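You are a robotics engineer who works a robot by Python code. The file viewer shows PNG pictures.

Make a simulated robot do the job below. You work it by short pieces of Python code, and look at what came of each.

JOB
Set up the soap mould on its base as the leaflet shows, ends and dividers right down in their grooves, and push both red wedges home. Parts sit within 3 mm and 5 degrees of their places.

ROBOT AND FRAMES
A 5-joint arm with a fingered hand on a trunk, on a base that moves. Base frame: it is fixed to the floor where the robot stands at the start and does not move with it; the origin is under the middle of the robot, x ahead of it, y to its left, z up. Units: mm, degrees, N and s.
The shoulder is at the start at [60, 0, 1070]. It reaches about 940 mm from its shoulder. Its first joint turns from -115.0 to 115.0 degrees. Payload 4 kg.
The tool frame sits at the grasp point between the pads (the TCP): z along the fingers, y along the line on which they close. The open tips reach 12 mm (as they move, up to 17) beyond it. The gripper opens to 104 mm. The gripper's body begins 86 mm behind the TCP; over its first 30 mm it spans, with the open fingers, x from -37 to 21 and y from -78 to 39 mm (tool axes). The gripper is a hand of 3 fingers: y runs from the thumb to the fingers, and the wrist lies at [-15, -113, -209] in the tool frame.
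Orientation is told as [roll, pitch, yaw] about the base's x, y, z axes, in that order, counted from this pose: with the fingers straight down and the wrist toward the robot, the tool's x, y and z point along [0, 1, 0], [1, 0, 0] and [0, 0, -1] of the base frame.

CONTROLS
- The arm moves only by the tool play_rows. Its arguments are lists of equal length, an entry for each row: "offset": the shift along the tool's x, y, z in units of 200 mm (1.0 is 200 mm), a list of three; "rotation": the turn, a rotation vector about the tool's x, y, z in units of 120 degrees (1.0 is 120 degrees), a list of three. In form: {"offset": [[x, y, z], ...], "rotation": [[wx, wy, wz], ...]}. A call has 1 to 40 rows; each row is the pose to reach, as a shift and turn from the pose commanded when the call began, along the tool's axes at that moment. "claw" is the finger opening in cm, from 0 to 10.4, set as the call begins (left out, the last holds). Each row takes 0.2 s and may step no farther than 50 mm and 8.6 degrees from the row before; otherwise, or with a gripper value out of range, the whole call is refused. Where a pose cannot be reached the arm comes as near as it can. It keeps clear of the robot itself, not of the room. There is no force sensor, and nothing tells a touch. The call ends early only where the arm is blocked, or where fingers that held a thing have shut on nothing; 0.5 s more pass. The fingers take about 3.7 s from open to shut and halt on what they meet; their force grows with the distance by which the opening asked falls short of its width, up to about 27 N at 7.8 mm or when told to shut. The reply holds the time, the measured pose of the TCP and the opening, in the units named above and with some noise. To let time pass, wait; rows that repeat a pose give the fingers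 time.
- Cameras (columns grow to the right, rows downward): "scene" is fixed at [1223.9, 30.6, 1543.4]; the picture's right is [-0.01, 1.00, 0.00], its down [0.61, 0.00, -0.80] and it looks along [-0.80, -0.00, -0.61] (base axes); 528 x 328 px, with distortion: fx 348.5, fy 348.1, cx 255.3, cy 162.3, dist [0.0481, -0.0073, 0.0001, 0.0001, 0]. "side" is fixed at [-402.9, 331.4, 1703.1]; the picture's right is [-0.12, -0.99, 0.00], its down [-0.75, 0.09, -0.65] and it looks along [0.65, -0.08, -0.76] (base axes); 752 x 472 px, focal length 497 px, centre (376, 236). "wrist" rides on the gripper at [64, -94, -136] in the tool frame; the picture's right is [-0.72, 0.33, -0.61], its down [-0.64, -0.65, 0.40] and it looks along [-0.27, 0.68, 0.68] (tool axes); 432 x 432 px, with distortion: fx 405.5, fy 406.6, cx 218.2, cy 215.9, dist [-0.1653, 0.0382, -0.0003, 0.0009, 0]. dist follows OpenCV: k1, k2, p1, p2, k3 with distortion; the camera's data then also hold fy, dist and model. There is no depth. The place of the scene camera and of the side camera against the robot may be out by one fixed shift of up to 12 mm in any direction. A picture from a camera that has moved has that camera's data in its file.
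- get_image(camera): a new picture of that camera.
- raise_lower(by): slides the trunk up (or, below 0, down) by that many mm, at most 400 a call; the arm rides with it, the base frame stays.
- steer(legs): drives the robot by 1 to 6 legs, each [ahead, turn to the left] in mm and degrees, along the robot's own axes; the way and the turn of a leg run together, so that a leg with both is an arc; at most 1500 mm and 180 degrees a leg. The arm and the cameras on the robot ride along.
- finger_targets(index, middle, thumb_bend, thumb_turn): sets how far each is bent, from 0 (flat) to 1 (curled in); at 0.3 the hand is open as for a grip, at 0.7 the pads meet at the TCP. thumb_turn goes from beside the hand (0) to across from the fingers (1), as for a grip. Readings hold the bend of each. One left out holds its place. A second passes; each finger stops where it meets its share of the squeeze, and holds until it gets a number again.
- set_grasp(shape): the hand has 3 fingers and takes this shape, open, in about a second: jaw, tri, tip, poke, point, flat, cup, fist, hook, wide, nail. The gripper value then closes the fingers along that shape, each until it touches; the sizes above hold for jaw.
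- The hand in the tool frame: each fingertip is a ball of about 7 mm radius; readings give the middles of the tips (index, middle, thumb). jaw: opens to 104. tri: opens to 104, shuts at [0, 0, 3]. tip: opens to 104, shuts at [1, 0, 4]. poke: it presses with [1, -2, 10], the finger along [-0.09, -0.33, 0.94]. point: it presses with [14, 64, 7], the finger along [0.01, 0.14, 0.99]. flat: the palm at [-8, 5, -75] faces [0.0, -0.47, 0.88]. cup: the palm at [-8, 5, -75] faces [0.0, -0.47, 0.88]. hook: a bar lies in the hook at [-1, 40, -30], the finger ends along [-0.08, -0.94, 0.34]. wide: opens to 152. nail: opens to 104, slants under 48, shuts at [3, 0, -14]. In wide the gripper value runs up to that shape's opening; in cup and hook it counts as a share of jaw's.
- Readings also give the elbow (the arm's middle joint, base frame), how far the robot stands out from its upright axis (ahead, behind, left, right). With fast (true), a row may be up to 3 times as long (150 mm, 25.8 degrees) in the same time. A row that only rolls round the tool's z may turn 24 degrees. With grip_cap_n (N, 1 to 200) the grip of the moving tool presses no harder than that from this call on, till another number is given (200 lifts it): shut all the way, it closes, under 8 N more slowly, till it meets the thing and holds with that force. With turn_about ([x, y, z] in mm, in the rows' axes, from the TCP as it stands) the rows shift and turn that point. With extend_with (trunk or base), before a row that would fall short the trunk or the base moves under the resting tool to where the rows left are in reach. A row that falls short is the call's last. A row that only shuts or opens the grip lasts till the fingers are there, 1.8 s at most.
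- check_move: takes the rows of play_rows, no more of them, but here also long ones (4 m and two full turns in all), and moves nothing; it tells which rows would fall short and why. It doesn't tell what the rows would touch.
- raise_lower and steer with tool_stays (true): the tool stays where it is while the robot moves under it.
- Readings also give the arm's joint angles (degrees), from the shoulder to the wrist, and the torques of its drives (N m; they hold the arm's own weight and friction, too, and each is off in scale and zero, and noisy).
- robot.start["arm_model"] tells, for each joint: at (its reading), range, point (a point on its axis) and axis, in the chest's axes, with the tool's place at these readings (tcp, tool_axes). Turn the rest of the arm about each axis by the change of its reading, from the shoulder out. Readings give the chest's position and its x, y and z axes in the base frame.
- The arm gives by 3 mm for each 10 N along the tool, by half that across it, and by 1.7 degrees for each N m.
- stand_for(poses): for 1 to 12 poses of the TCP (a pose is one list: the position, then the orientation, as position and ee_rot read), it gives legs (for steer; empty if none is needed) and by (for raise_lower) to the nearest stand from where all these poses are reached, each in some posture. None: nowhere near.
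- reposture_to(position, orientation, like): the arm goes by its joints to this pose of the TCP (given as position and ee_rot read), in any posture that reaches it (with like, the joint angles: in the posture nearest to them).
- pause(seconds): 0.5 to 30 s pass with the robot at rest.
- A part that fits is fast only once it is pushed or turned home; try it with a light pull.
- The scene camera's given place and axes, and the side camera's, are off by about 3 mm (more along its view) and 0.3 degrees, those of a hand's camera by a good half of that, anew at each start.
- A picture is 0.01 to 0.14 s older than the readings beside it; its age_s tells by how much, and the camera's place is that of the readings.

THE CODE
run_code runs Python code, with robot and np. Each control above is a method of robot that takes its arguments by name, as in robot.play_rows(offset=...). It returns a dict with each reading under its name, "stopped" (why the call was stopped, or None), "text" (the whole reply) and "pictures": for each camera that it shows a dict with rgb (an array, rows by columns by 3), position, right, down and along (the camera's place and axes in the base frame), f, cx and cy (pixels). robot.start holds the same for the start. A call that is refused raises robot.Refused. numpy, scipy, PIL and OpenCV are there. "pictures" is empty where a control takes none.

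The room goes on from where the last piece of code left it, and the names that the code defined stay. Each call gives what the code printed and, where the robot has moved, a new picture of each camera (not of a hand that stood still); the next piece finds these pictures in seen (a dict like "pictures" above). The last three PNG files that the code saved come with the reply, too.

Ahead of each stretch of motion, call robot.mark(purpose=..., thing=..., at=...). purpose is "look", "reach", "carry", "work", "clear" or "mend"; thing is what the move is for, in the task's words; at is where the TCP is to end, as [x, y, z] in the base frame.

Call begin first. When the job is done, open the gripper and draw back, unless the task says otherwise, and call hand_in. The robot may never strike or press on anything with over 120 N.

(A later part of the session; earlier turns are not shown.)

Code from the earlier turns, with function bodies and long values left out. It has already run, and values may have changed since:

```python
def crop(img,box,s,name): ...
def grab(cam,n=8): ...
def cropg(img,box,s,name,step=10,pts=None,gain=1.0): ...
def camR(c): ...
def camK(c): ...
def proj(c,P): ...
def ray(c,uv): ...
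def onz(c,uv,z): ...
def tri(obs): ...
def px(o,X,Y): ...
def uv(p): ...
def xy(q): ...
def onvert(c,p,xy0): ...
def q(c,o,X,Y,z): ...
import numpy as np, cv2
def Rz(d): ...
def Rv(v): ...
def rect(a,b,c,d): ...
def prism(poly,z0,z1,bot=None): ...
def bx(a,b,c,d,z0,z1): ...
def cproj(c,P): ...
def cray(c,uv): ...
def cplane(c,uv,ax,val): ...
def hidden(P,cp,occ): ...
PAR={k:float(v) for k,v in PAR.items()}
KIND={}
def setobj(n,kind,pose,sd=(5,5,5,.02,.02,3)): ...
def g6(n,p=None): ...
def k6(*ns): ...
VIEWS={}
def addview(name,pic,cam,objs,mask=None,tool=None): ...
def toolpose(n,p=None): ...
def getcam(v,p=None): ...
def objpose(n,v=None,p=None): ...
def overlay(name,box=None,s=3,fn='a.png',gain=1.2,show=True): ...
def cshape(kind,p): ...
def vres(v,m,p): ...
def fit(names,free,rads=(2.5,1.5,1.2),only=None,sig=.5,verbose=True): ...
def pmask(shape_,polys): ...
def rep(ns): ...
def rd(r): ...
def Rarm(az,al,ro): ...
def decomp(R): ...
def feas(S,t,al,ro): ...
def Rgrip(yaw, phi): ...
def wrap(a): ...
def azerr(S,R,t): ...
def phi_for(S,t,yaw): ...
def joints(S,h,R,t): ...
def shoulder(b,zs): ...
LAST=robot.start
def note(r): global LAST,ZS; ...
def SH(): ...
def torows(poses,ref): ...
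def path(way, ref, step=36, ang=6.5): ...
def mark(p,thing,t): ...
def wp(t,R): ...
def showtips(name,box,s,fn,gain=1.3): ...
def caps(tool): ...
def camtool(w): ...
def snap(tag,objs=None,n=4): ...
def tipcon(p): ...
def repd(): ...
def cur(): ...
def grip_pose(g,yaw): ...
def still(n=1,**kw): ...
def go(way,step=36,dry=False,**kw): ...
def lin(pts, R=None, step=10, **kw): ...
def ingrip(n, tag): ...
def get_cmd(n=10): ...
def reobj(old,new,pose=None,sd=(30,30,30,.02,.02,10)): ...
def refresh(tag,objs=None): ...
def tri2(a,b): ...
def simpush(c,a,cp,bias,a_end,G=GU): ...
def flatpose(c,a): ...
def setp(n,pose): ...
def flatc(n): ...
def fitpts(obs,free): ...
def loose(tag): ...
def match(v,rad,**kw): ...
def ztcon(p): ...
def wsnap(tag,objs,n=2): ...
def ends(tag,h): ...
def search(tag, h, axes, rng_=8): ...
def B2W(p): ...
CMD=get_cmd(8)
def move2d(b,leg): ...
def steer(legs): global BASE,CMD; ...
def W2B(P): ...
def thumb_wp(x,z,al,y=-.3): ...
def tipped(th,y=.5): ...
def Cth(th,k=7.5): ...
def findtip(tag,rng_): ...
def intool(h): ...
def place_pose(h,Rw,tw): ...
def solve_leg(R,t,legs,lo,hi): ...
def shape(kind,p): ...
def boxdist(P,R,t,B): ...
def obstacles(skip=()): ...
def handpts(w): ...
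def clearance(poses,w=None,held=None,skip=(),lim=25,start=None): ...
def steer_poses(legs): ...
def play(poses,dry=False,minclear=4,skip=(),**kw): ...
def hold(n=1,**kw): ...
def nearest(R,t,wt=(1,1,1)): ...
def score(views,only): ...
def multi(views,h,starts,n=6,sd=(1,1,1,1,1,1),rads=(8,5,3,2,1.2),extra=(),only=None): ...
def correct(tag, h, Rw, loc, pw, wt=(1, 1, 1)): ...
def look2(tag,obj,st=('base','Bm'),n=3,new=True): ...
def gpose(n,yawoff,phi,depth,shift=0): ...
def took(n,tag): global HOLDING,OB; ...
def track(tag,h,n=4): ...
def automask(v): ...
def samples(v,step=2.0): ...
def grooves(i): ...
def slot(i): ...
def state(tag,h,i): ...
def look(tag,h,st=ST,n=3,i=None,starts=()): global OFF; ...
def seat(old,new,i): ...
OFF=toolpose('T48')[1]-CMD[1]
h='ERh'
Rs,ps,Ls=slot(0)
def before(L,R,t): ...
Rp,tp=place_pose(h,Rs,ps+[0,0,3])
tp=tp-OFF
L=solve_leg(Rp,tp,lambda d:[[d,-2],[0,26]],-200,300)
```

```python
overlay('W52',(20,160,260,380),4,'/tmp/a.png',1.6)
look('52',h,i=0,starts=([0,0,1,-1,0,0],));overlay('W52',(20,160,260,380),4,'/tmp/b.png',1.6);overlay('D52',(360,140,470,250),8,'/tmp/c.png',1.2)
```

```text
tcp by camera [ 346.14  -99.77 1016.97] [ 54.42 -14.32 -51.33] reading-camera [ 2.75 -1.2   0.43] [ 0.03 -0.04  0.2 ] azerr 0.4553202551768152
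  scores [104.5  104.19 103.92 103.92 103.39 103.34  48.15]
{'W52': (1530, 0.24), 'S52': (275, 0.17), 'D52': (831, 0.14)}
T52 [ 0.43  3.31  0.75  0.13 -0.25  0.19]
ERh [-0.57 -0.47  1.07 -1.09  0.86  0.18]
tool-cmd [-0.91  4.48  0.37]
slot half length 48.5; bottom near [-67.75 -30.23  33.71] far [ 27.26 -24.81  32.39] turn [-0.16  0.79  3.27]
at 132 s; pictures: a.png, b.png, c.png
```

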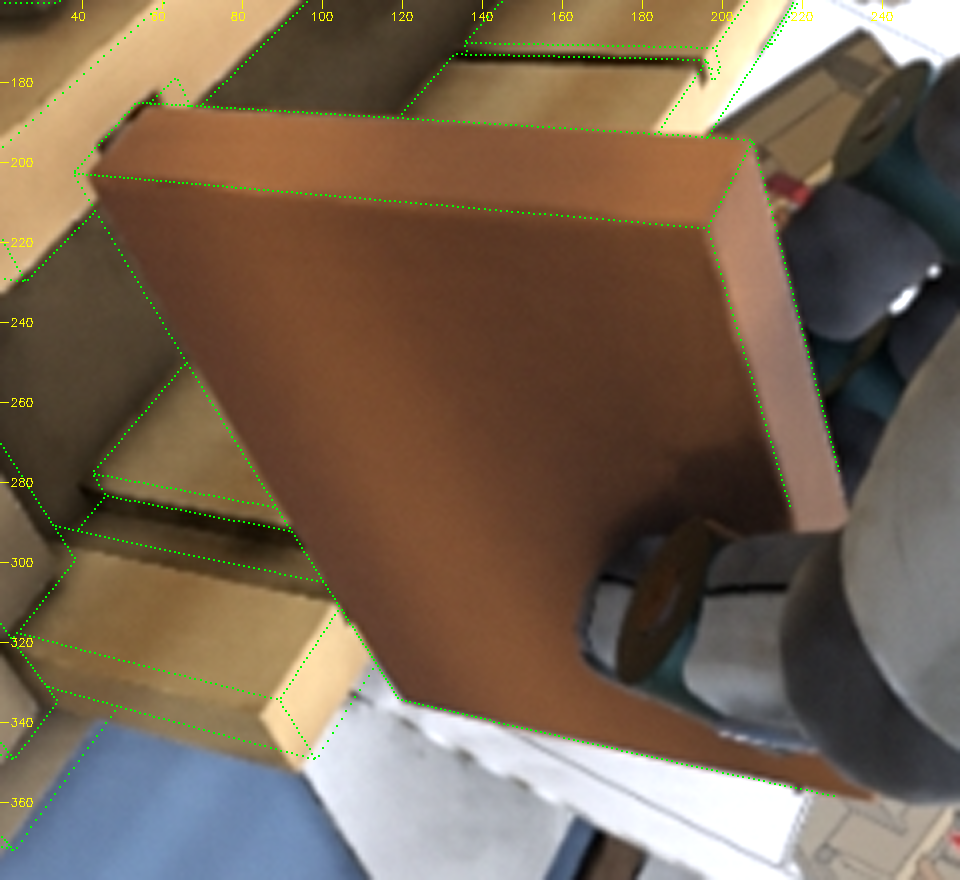

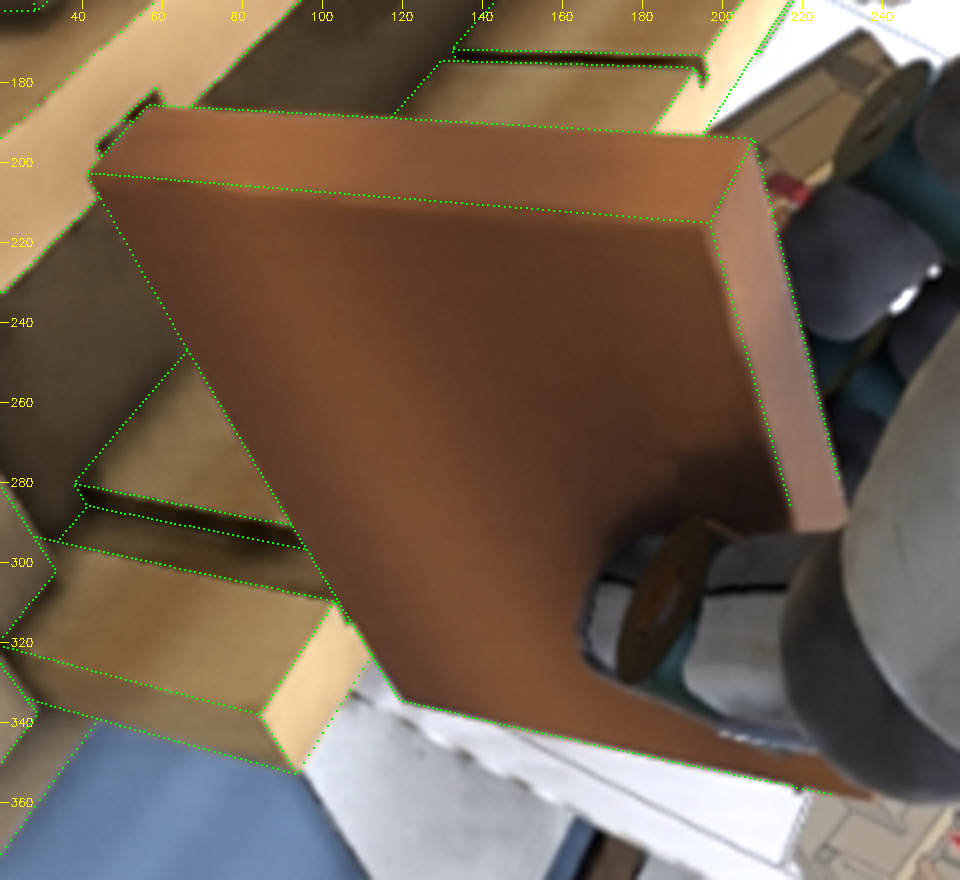

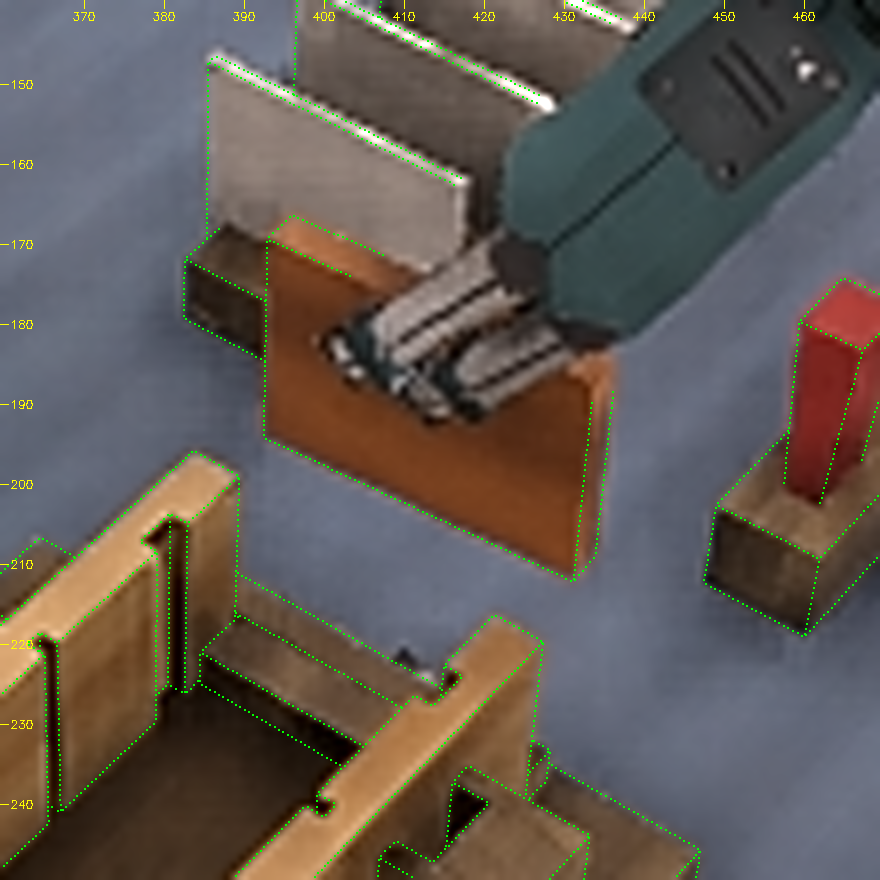

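```python
Rp,tp=place_pose(h,Rs,ps+[0,0,3]);tp=tp-OFF
L=solve_leg(Rp,tp,lambda d:[[d,-4]],-200,300)
L=[[L[0][0]*0.85,-4]];clearance(steer_poses(L),held=h,lim=40)
steer(L)
look('53',h,i=0,starts=([1.8,.2,.8,-.8,-1.8,-2.2],));overlay('W53',(0,120,280,400),3,'/tmp/a.png',1.5)
R2,t2=correct('53',h,Rs,[0,0,0],ps+[0,0,4],wt=(1,1,5))
```

```text
legs [[-44.14187249800657, -4]] base [-111.32 -536.45  -44.47] joints [-95.3   60.92  93.6  -26.7  -52.17 529.59]
base centre to nearest table leg 321 end tcp [ 351.23 -106.48 1017.36]
clearance (mm,row of 2) {'part-Am': (33.1, 1), 'part-Bm': (33.6, 2)}
t=133.6 stopped: None tcp [ 351.22 -106.56 1017.3 ] az/al/roll [ 50.52 -14.23 -51.33] w 9.7 base [-109.67 -542.42] -44.9 chest [-107.69 -540.02 1330.  ]
   tips [[5.0, 10.0, 3.8], [-10.5, 12.2, 4.0], [-0.1, -10.7, 2.7]] q [-95.0, 53.5, 0.0, 103.3, 0.0, -28.1, -51.4] tq [1.98, -20.51, 1.77, -4.31, -0.02, -0.92, 0.15]
planned [-106.44 -540.92  -44.47] by cmd [-106.7  -541.27   -0.35] -44.49261160312155 [-0.01 -0.  ] by chest [-107.69 -540.02 1330.  ] -44.51872677142347
azerr -0.15190326145494737
tcp by camera [ 348.77 -105.7  1016.83] [ 50.33 -14.31 -51.48] reading-camera [ 2.45 -0.86  0.47] [0.02 0.14 0.1 ] azerr 0.4805676002214625
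  scores [90.27 90.04 89.82 89.64 89.45 89.36 89.3 ]
{'W53': (1449, 0.24), 'S53': (275, 0.16), 'D53': (828, 0.13)}
T53 [ 1.63  3.05  1.09  0.15 -0.19  0.07]
ERh [-0.39 -0.35  0.96 -1.13  0.73  0.12]
tool-cmd [-0.9   4.53  0.91]
slot half length 48.5; bottom near [-63.91 -32.73  33.68] far [ 31.24 -34.24  32.58] turn [-0.23  0.66 -0.91]
   azerr 0.11453460981266517
   residual turn [0.06 0.07 0.  ] shift [ 15.69  33.31 -29.12]
at 134 s; pictures: scene, wrist, side, a.png
```

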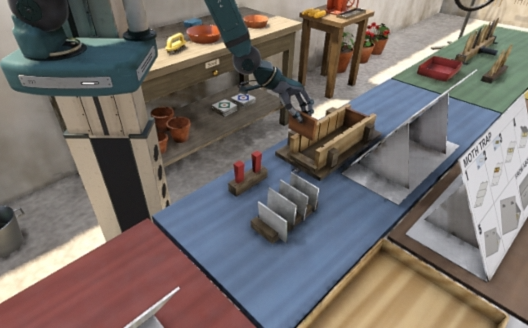

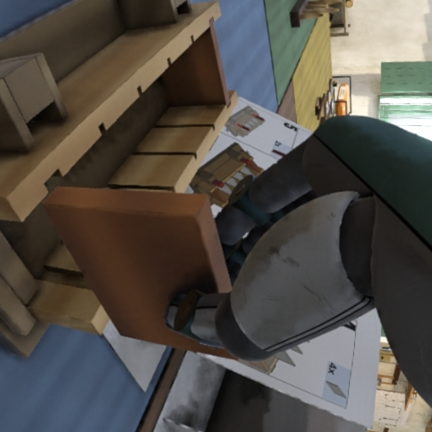

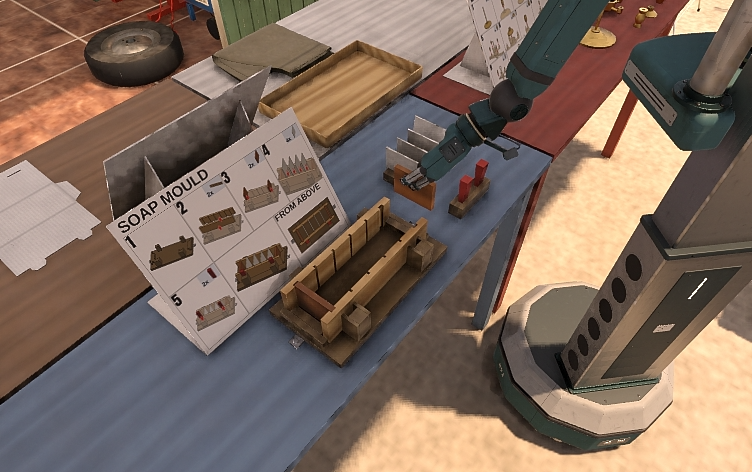

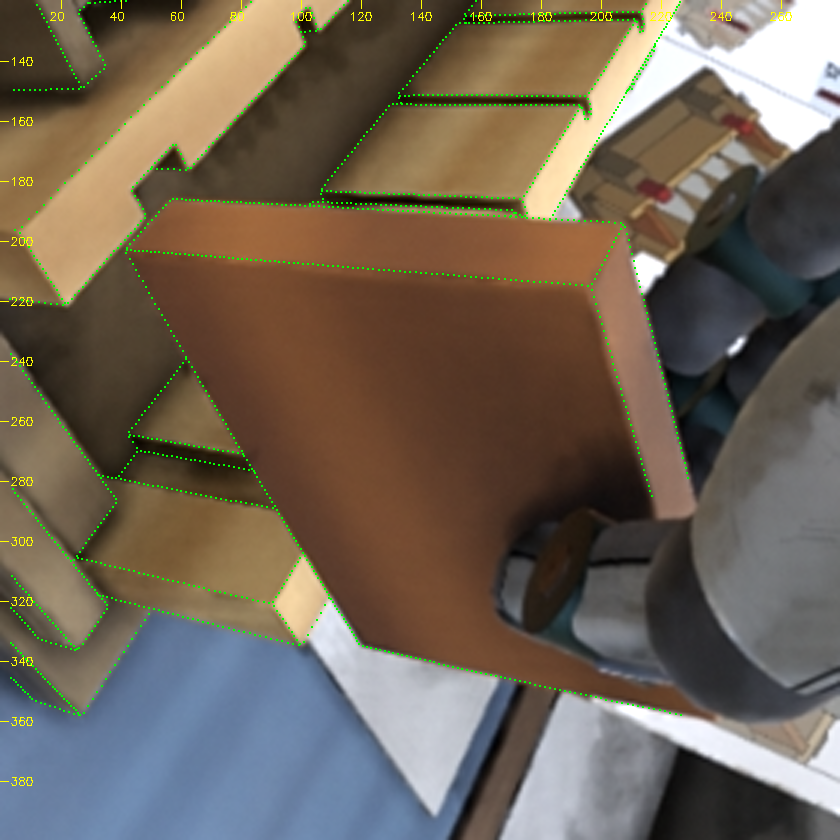

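```python
lin([t2+[0,0,14],t2],R=R2,step=12,minclear=None)
look('54',h,i=0,starts=([1.8,.2,.8,-.8,-1.8,-2.2],));overlay('W54',(0,120,280,400),3,'/tmp/a.png',1.5)
a0=g6('Am').copy();b0=g6('Bm').copy()
fit(['W54','S54','D54'],k6('T54',h)+['Am.x','Am.y','Am.c','Bm.y','Bm.x','Bm.c'],rads=(2,1.5,1.2),only=['base','Am','Bm',h]);print(g6('Am')-a0,g6('Bm')-b0);state('54',h,0)
overlay('D54',(350,150,450,250),9,'/tmp/b.png',1.2)
```

```text
clearance (mm,row of 6) {'part-base': (23.4, 6), 'part-Am': (3.4, 6), 'part-Bm': (2.8, 6)}
t=135.2 stopped: None tcp [367.98 -74.25 986.7 ] az/al/roll [ 51.22 -14.71 -51.49] w 9.7 base [-109.6  -542.49] -44.9 chest [-107.2  -541.36 1330.3 ]
   tips [[5.0, 10.0, 3.8], [-10.5, 12.2, 4.0], [-0.1, -10.7, 2.7]] q [-95.8, 60.9, 0.0, 93.1, 0.0, -25.8, -51.5] tq [0.97, -21.93, 1.17, -4.62, 0.02, -0.84, 0.1]
{"joints allow a turn about the tool's z of": [0.0, 0.0]}
   actual-cmd [ 0.12  1.56 -0.58] [ 0.09  0.2  -0.35] read-cmd [ 0.99 -0.38 -1.19]
tcp by camera [367.11 -72.31 987.31] [ 51.03 -14.85 -51.47] reading-camera [ 0.87 -1.93 -0.61] [-0.11  0.07  0.19] azerr 0.3304129202311401
  scores [106.16 106.02 105.81 102.26  96.86  96.8   72.09]
{'W54': (1427, 0.21), 'S54': (266, 0.16), 'D54': (785, 0.13)}
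T54 [ 0.27  2.49  1.    0.15 -0.13  0.23]
ERh [-0.68 -0.6   1.17 -1.12  0.87  0.3 ]
tool-cmd [0.38 4.04 0.42]
slot half length 48.5; bottom near [-46.83  -0.71   4.15] far [48.34 -0.48  3.28] turn [0.21 0.52 0.14]
{'W54': (1469, 0.19), 'S54': (267, 0.15), 'D54': (783, 0.15)}
[ 0.03 -0.52  0.    0.    0.    0.11] [ 0.05 -0.53  0.    0.    0.    0.12]
slot half length 48.5; bottom near [-46.9   -0.58   4.38] far [48.27 -0.53  3.24] turn [0.02 0.69 0.03]
at 135 s; pictures: scene, wrist, side, a.png, b.png
```

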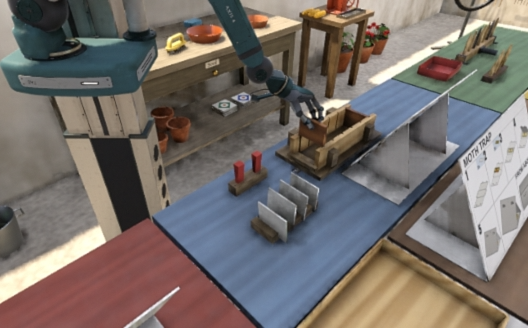

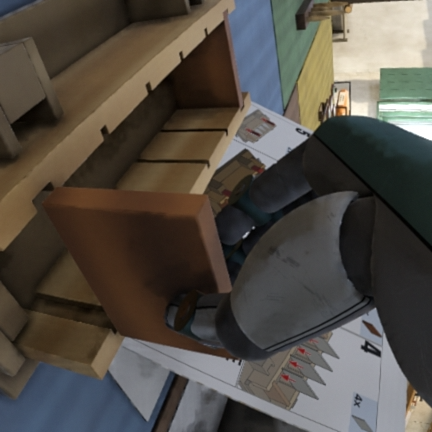

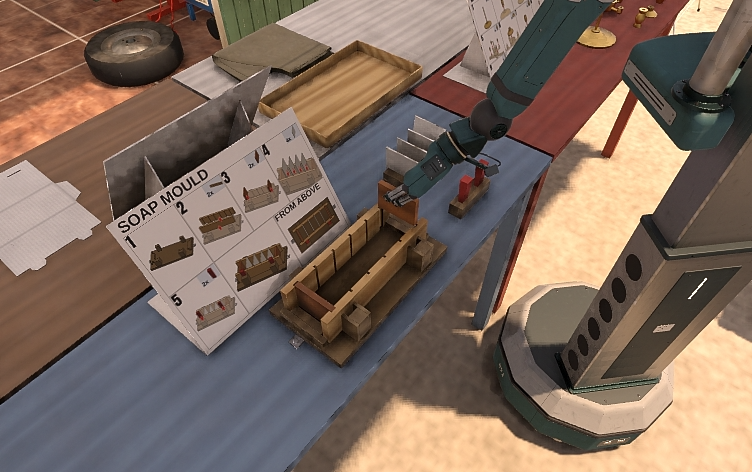

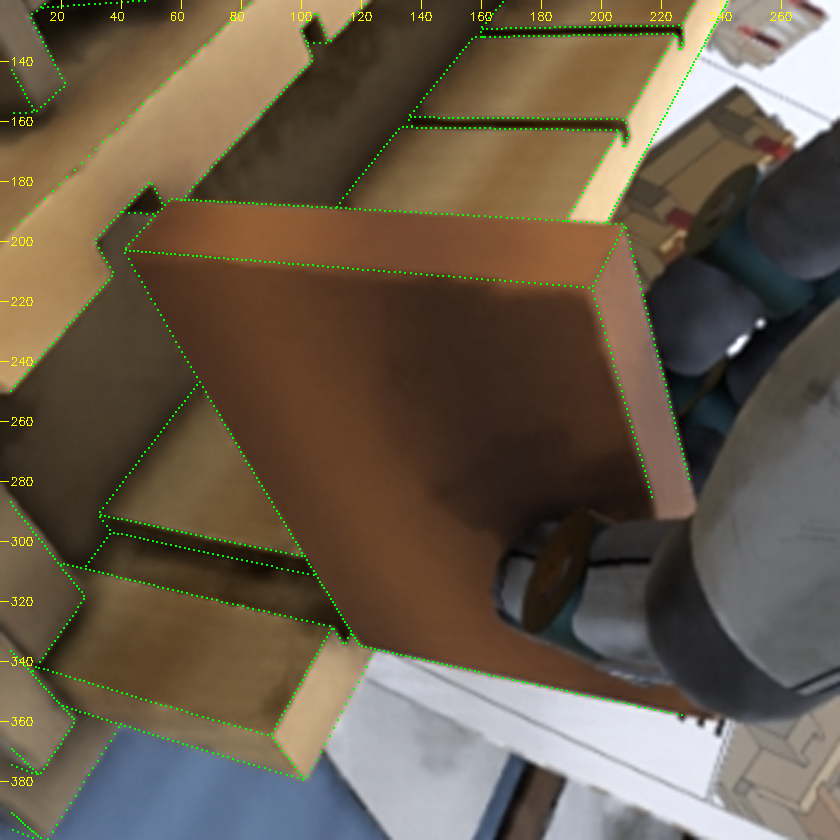

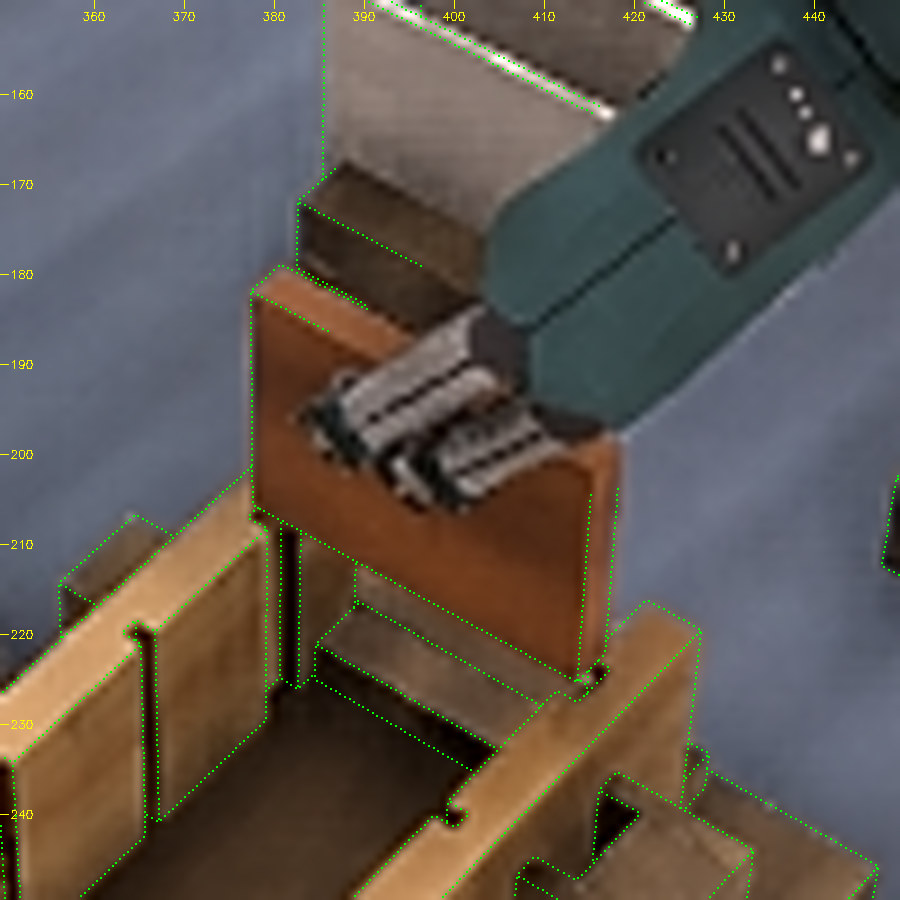

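```python
def corners(tag,h,i):
    Rs,ps,Ls=slot(i);Ro,to=objpose(h,VIEWS['W'+tag]);E=cshape(KIND[h],PAR).reshape(-1,3);l=E[:,0].max()
    c=np.array([(to+Ro@[s*l,0,0]-ps)@Rs for s in (-1,1)]);return c[np.argsort(c[:,0])]
lin([CMD[1]+[-0.7,0.55,-1.5]],minclear=None)
look('55',h,i=0);c=corners('55',h,0)
if abs(c[:,1]).max()<0.55 and abs(c[:,0].mean())<0.6:
    lin([CMD[1]+[0,0,-6],CMD[1]+[0,0,-10]],step=4,minclear=None);look('56',h,i=0);overlay('W56',(0,120,280,400),3,'/tmp/a.png',1.5)
```

```text
clearance (mm,row of 1) {'part-base': (22.3, 1), 'part-Am': (2.0, 1), 'part-Bm': (1.1, 1)}
t=135.6 stopped: None tcp [366.42 -74.53 985.5 ] az/al/roll [ 51.37 -14.79 -51.41] w 10.0 base [-109.6  -542.49] -44.9 chest [-107.13 -541.29 1330.3 ]
   tips [[7.2, 11.3, 3.6], [-11.2, 11.6, 3.0], [0.9, -12.9, 3.2]] q [-95.9, 61.1, 0.0, 93.1, 0.0, -26.0, -51.4] tq [1.53, -22.79, 1.17, -4.44, -0.07, -1.04, 0.17]
{"joints allow a turn about the tool's z of": [0.0, 0.0]}
   actual-cmd [-1.12  1.93 -1.72] [ 0.19  0.29 -0.19] read-cmd [ 0.13 -1.21 -0.89]
tcp by camera [365.18 -71.39 984.67] [ 51.3  -14.87 -51.31] reading-camera [ 1.25 -3.14  0.83] [-0.11 -0.01  0.13] azerr 0.2017620110487428
  scores [89.11 88.79 88.33 88.09]
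{'W55': (1468, 0.18), 'S55': (268, 0.15), 'D55': (783, 0.15)}
T55 [ 1.42  1.    2.49 -0.04 -0.07  0.1 ]
ERh [ 0.21  0.65  0.49 -0.17  0.   -0.74]
tool-cmd [0.3  2.94 0.77]
slot half length 48.5; bottom near [-47.14   1.27   1.77] far [48.02 -0.18  2.07] turn [ 1.07 -0.19 -0.87]
at 136 s; pictures: scene, wrist, side
```

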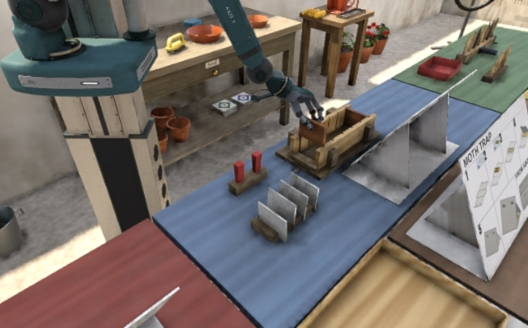

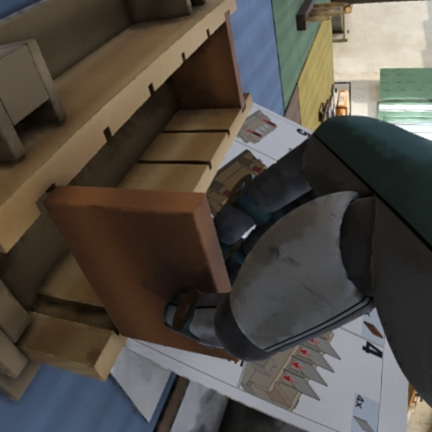

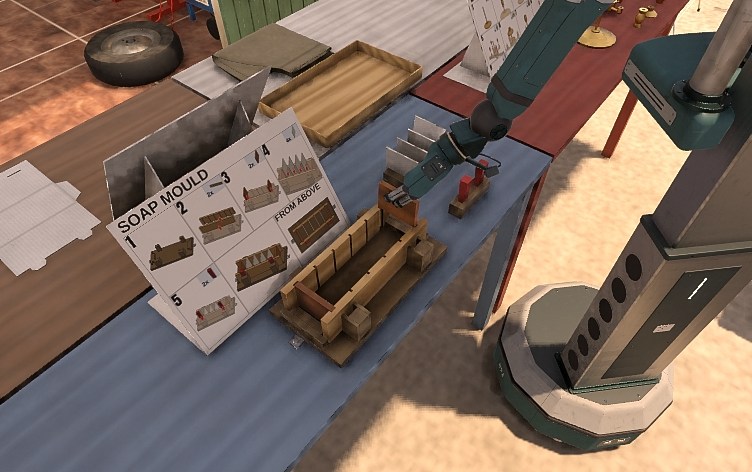

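```python
look('56',h,i=0); overlay('W56',(0,120,280,400),3,'/tmp/a.png',1.5); print(LAST['time'],LAST['fingertips'],LAST['grip_width'])
```

```text
tcp by camera [365.18 -71.39 984.67] [ 51.3  -14.87 -51.31] reading-camera [ 1.25 -3.14  0.83] [-0.11 -0.01  0.13] azerr 0.2017620110487428
  scores [90.67 89.77 89.52 89.37]
{'W56': (1459, 0.18), 'S56': (267, 0.16), 'D56': (783, 0.15)}
T56 [ 1.43  1.    2.47 -0.03 -0.07  0.1 ]
ERh [ 0.19  0.63  0.5  -0.17  0.01 -0.74]
tool-cmd [0.31 2.93 0.76]
slot half length 48.5; bottom near [-47.15   1.24   1.77] far [48.01 -0.19  2.06] turn [ 1.07 -0.18 -0.86]
135.6 [[7.2, 11.3, 3.6], [-11.2, 11.6, 3.0], [0.9, -12.9, 3.2]] 10.0
at 136 s; pictures: a.png
```

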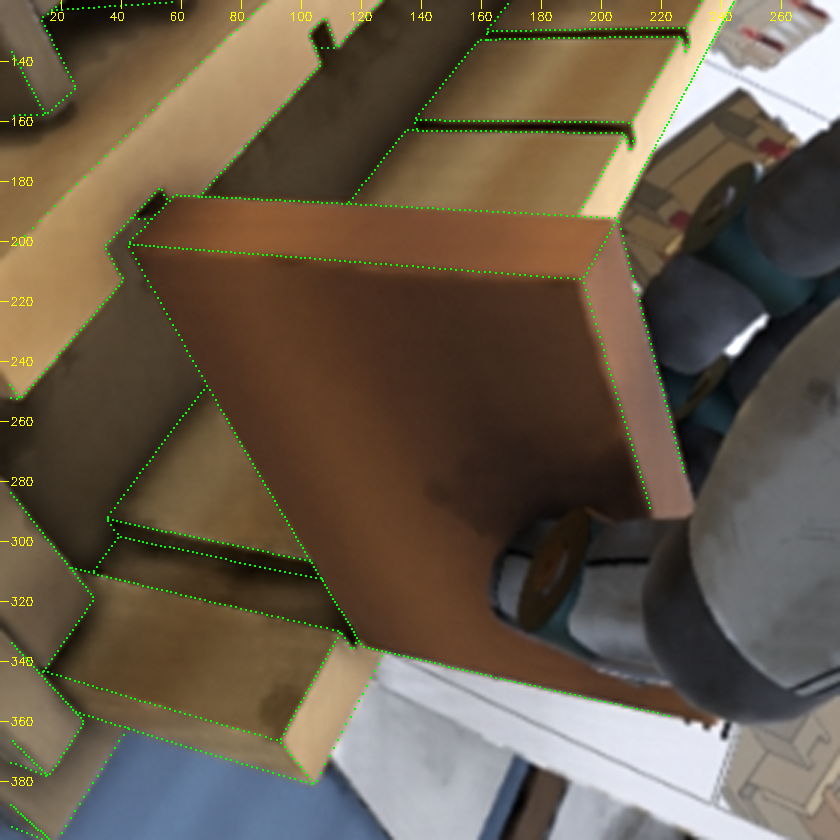

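```python
R2,t2=correct('56',h,Rs@Rv([0.6,0,0]),[0,0,0],ps+[0,0,1.5],wt=(1,1,3))
lin([t2,t2+[0,0,-1],t2+[0,0,-4],t2+[0,0,-8]],R=R2,step=4,minclear=None)
look('57',h,i=0);overlay('W57',(0,120,280,400),3,'/tmp/a.png',1.5)
```

```text
azerr -0.8016292316081319
   residual turn [-0.36 -0.44 -0.07] shift [-0.94  0.82 -0.37]
clearance (mm,row of 4) {'part-base': (15.7, 4), 'part-Am': (-1.5, 3), 'part-Bm': (-1.5, 3)}
t=136.9 stopped: None tcp [365.29 -73.11 978.6 ] az/al/roll [ 51.42 -14.75 -52.76] w 10.2 base [-109.6  -542.49] -44.9 chest [-107.69 -541.57 1330.4 ]
   tips [[7.2, 11.3, 3.6], [-11.2, 11.6, 3.0], [0.9, -12.9, 3.2]] q [-96.1, 62.1, 0.0, 92.5, 0.0, -26.3, -52.7] tq [1.64, -21.17, 1.3, -3.89, -0.11, -0.81, 0.19]
{"joints allow a turn about the tool's z of": [0.0, 0.0]}
   actual-cmd [-2.1   0.95  1.07] [ 0.35 -0.21  0.04] read-cmd [-0.06 -0.62  0.58]
tcp by camera [363.24 -71.54 979.08] [ 51.53 -14.81 -52.6 ] reading-camera [ 2.05 -1.57 -0.48] [-0.13 -0.06 -0.02] azerr 0.1383634478996214
  scores [75.06 73.58 71.03 66.15]
{'W57': (1536, 0.2), 'S57': (262, 0.15), 'D57': (767, 0.14)}
T57 [ 1.81  2.77  1.7  -0.04 -0.13  0.08]
ERh [ 1.41 -0.13  1.17 -0.65 -2.16 -0.91]
tool-cmd [-0.29  3.72  2.76]
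slot half length 48.5; bottom near [-46.6    0.73  -6.4 ] far [48.43  0.68 -1.15] turn [-0.07 -3.16 -0.03]
at 137 s; pictures: scene, wrist, side, a.png
```

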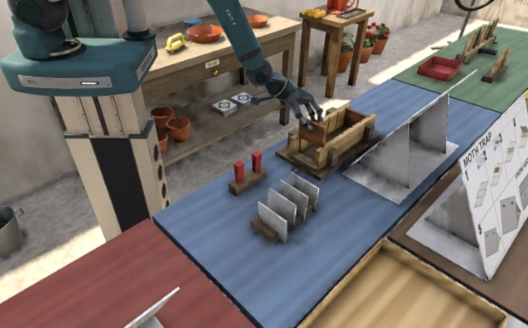

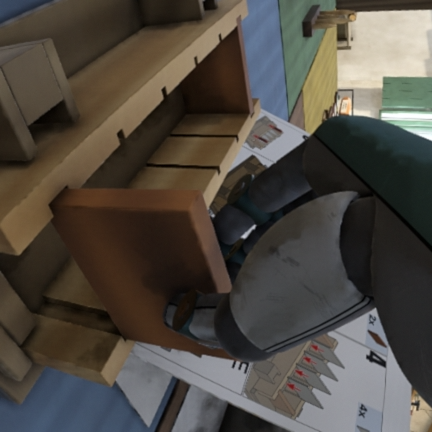

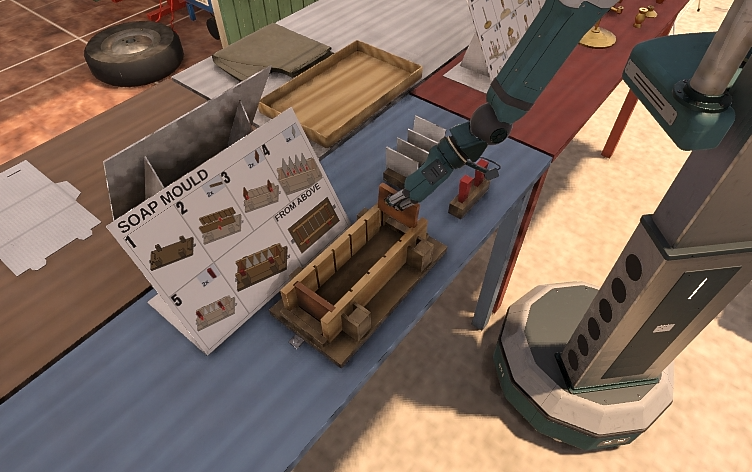

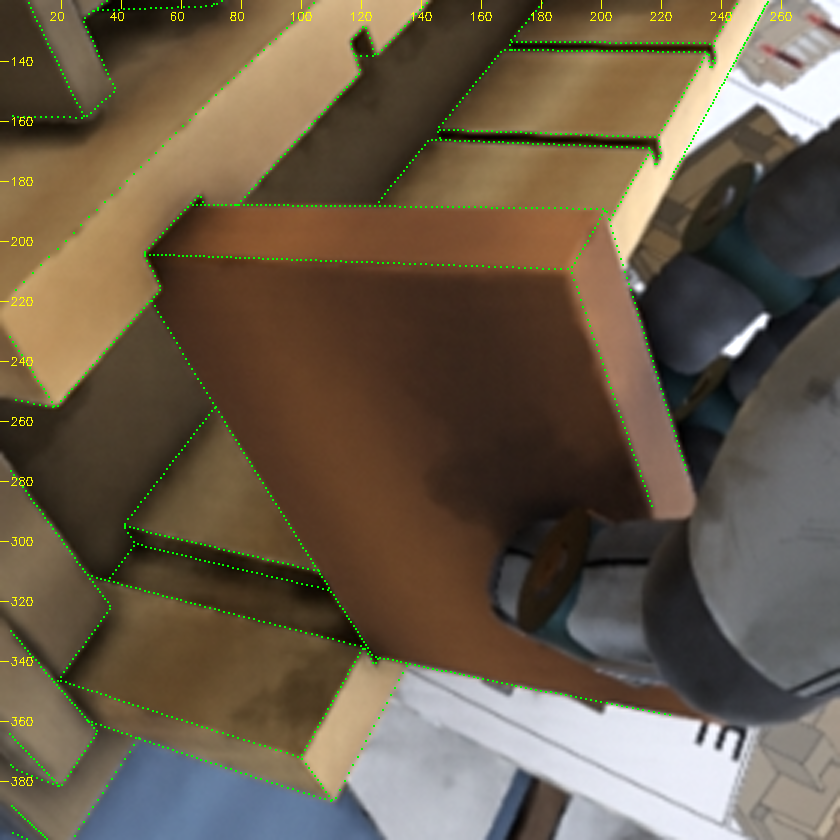

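```python
overlay('W57',(85,290,155,370),12,'/tmp/a.png',2.2);overlay('W57',(85,290,155,370),12,'/tmp/b.png',2.2,show=False);overlay('D57',(360,170,440,245),12,'/tmp/c.png',1.3)
```

```text
at 137 s; pictures: a.png, b.png, c.png
```

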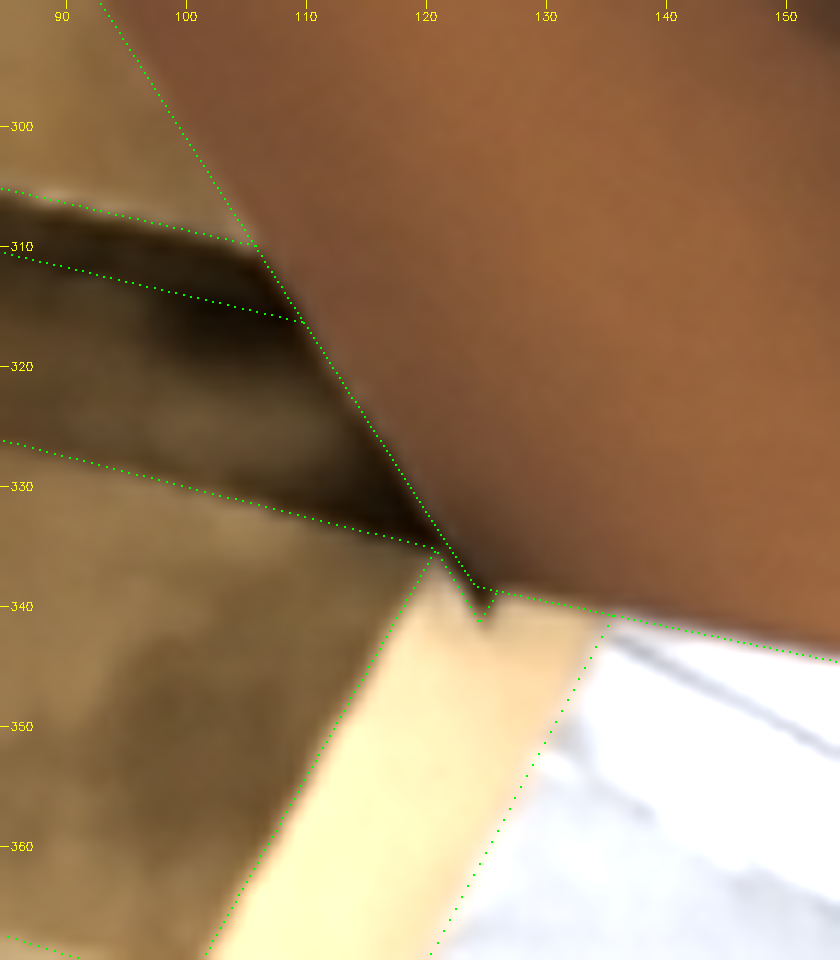

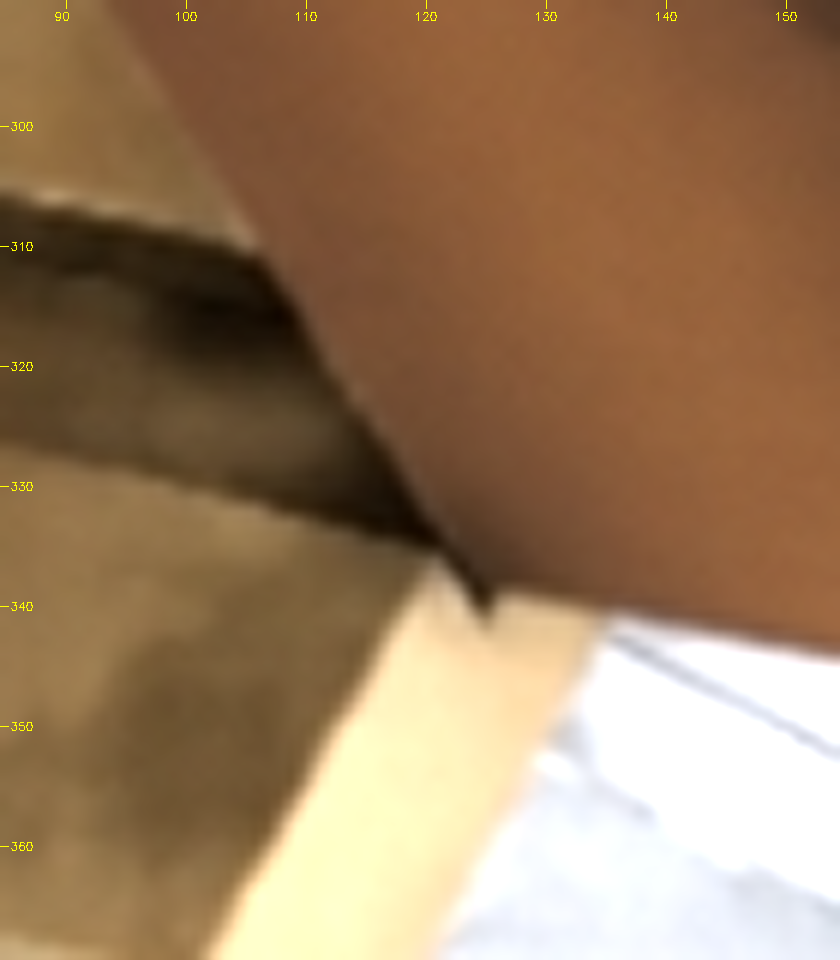

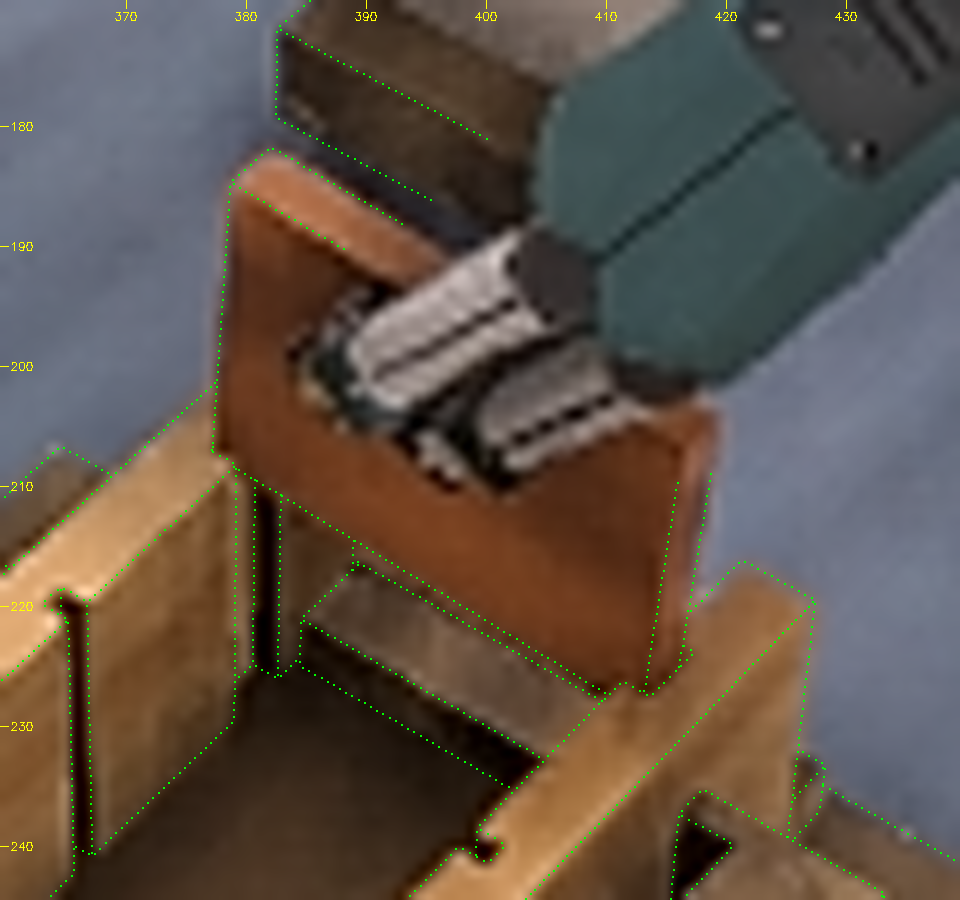

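```python
lin([CMD[1]+[-0.4,-0.9,1.0],CMD[1]+[-0.8,-1.8,1.0]],step=4,minclear=None)
look('58',h,i=0,starts=([.2,.6,.5,-.2,0,-.7],));overlay('W58',(0,120,280,400),3,'/tmp/a.png',1.5);overlay('W58',(85,290,155,370),10,'/tmp/b.png',2.2)
```

```text
clearance (mm,row of 2) {'part-base': (16.8, 2), 'part-Am': (-3.9, 2), 'part-Bm': (-3.2, 1)}
t=137.4 stopped: None tcp [364.44 -75.24 981.2 ] az/al/roll [ 51.54 -14.47 -52.73] w 10.2 base [-109.6  -542.49] -44.9 chest [-107.34 -541.5  1330.3 ]
   tips [[7.2, 11.3, 3.6], [-11.2, 11.6, 3.0], [0.9, -12.9, 3.2]] q [-96.0, 61.9, 0.0, 93.0, 0.0, -26.5, -52.7] tq [1.49, -20.86, 1.02, -4.09, -0.08, -0.87, 0.21]
{"joints allow a turn about the tool's z of": [0.0, 0.0]}
   actual-cmd [-1.75  2.46 -0.13] [ 0.31 -0.23 -0.01] read-cmd [-0.11 -0.94  2.18]
tcp by camera [362.79 -71.84 978.89] [ 51.45 -14.8  -52.66] reading-camera [ 1.65 -3.4   2.31] [-0.29  0.16  0.13] azerr 0.27383247688638335
  scores [70.13 69.58 68.22 67.82 67.72 40.35 37.15]
{'W58': (1513, 0.2), 'S58': (266, 0.15), 'D58': (762, 0.14)}
T58 [ 1.9   1.61  2.09 -0.06 -0.03  0.1 ]
ERh [ 1.9   1.32  0.76  0.72 -2.36 -0.76]
tool-cmd [0.14 4.07 1.96]
slot half length 48.5; bottom near [-46.56   0.59  -6.69] far [48.46  0.7  -1.24] turn [ 1.24 -3.28  0.1 ]
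at 137 s; pictures: scene, wrist, side, a.png, b.png
```

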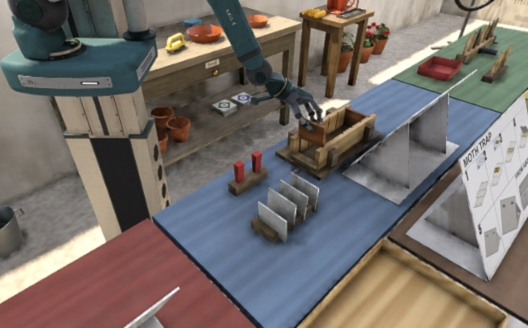

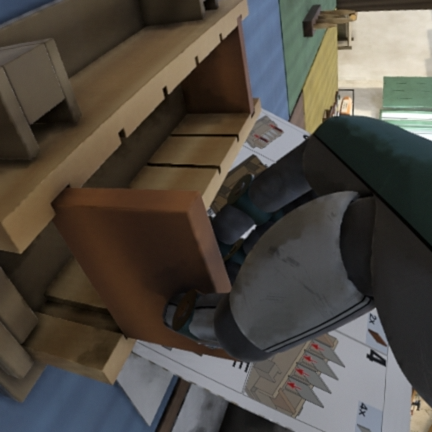

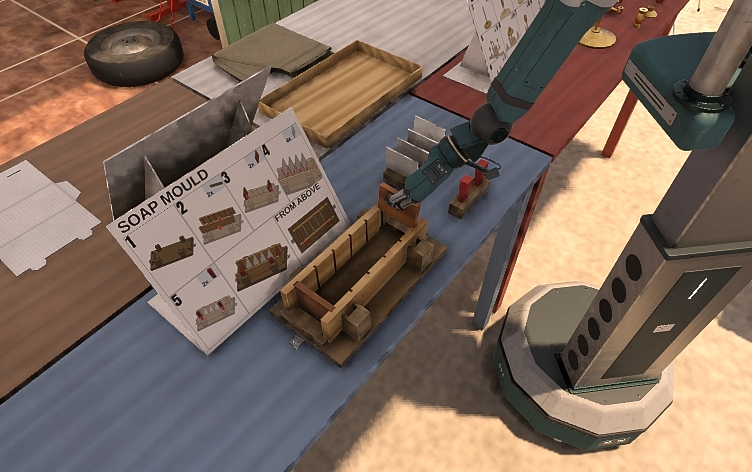

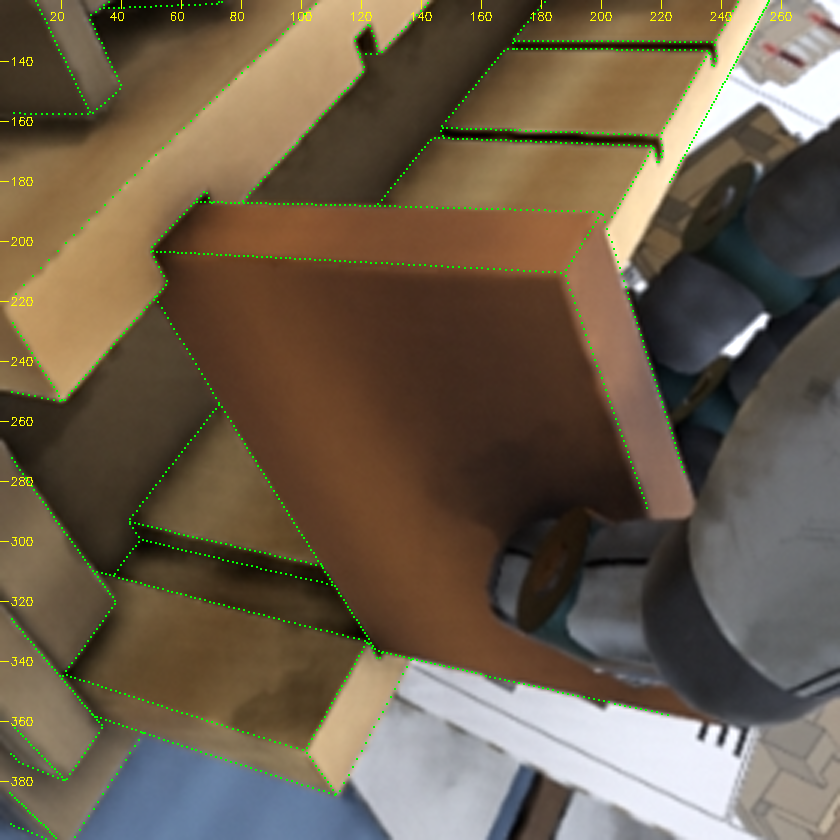

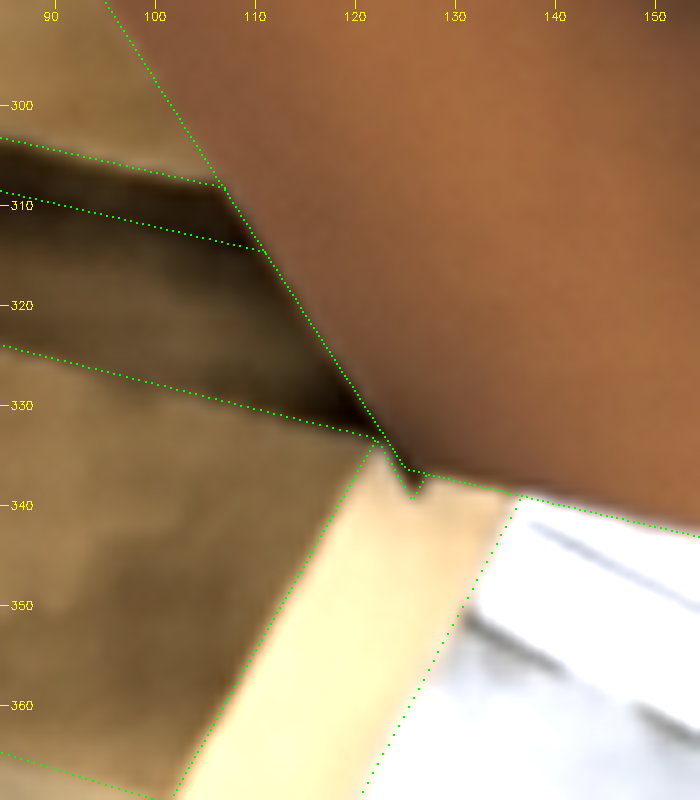

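```python
lin([CMD[1]+[0,-0.3,4.0]],step=4,minclear=None)
look('59',h,i=0,starts=([.2,.6,.5,-.2,0,-.7],));overlay('W59',(0,120,280,400),3,'/tmp/a.png',1.5);overlay('W59',(85,290,155,370),10,'/tmp/b.png',2.2)
```

```text
clearance (mm,row of 2) {'part-base': (17.5, 1), 'part-Am': (-2.9, 2), 'part-Bm': (-1.6, 1)}
t=138.3 stopped: None tcp [365.43 -74.39 982.7 ] az/al/roll [ 51.44 -14.47 -52.73] w 10.3 base [-109.6  -542.49] -44.9 chest [-107.13 -541.43 1330.3 ]
   tips [[6.2, 11.6, 4.8], [-11.2, 11.6, 3.0], [0.3, -11.8, 3.3]] q [-96.0, 61.4, 0.0, 93.3, 0.0, -26.3, -52.7] tq [1.1, -21.72, 1.01, -4.73, 0.02, -0.87, 0.04]
{"joints allow a turn about the tool's z of": [0.0, 0.0]}
   actual-cmd [-0.89  0.74  0.23] [ 0.15 -0.16 -0.07] read-cmd [ 0.88  0.21 -0.32]
tcp by camera [363.66 -73.86 983.25] [ 51.36 -14.63 -52.7 ] reading-camera [ 1.78 -0.53 -0.55] [-0.14  0.09  0.1 ] azerr 0.1754549083984216
  scores [80.06 80.03 79.34 78.95 78.76 78.01 72.16]
{'W59': (1506, 0.19), 'S59': (264, 0.14), 'D59': (786, 0.14)}
T59 [ 0.98  2.66  1.21  0.11 -0.11  0.11]
ERh [ 0.73  0.86  0.57  0.13 -0.8  -1.31]
tool-cmd [0.09 3.39 1.44]
slot half length 48.5; bottom near [-47.82  -0.37  -2.14] far [47.3  -1.21  0.73] turn [ 0.65 -1.73 -0.5 ]
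at 138 s; pictures: scene, wrist, side, a.png, b.png
```

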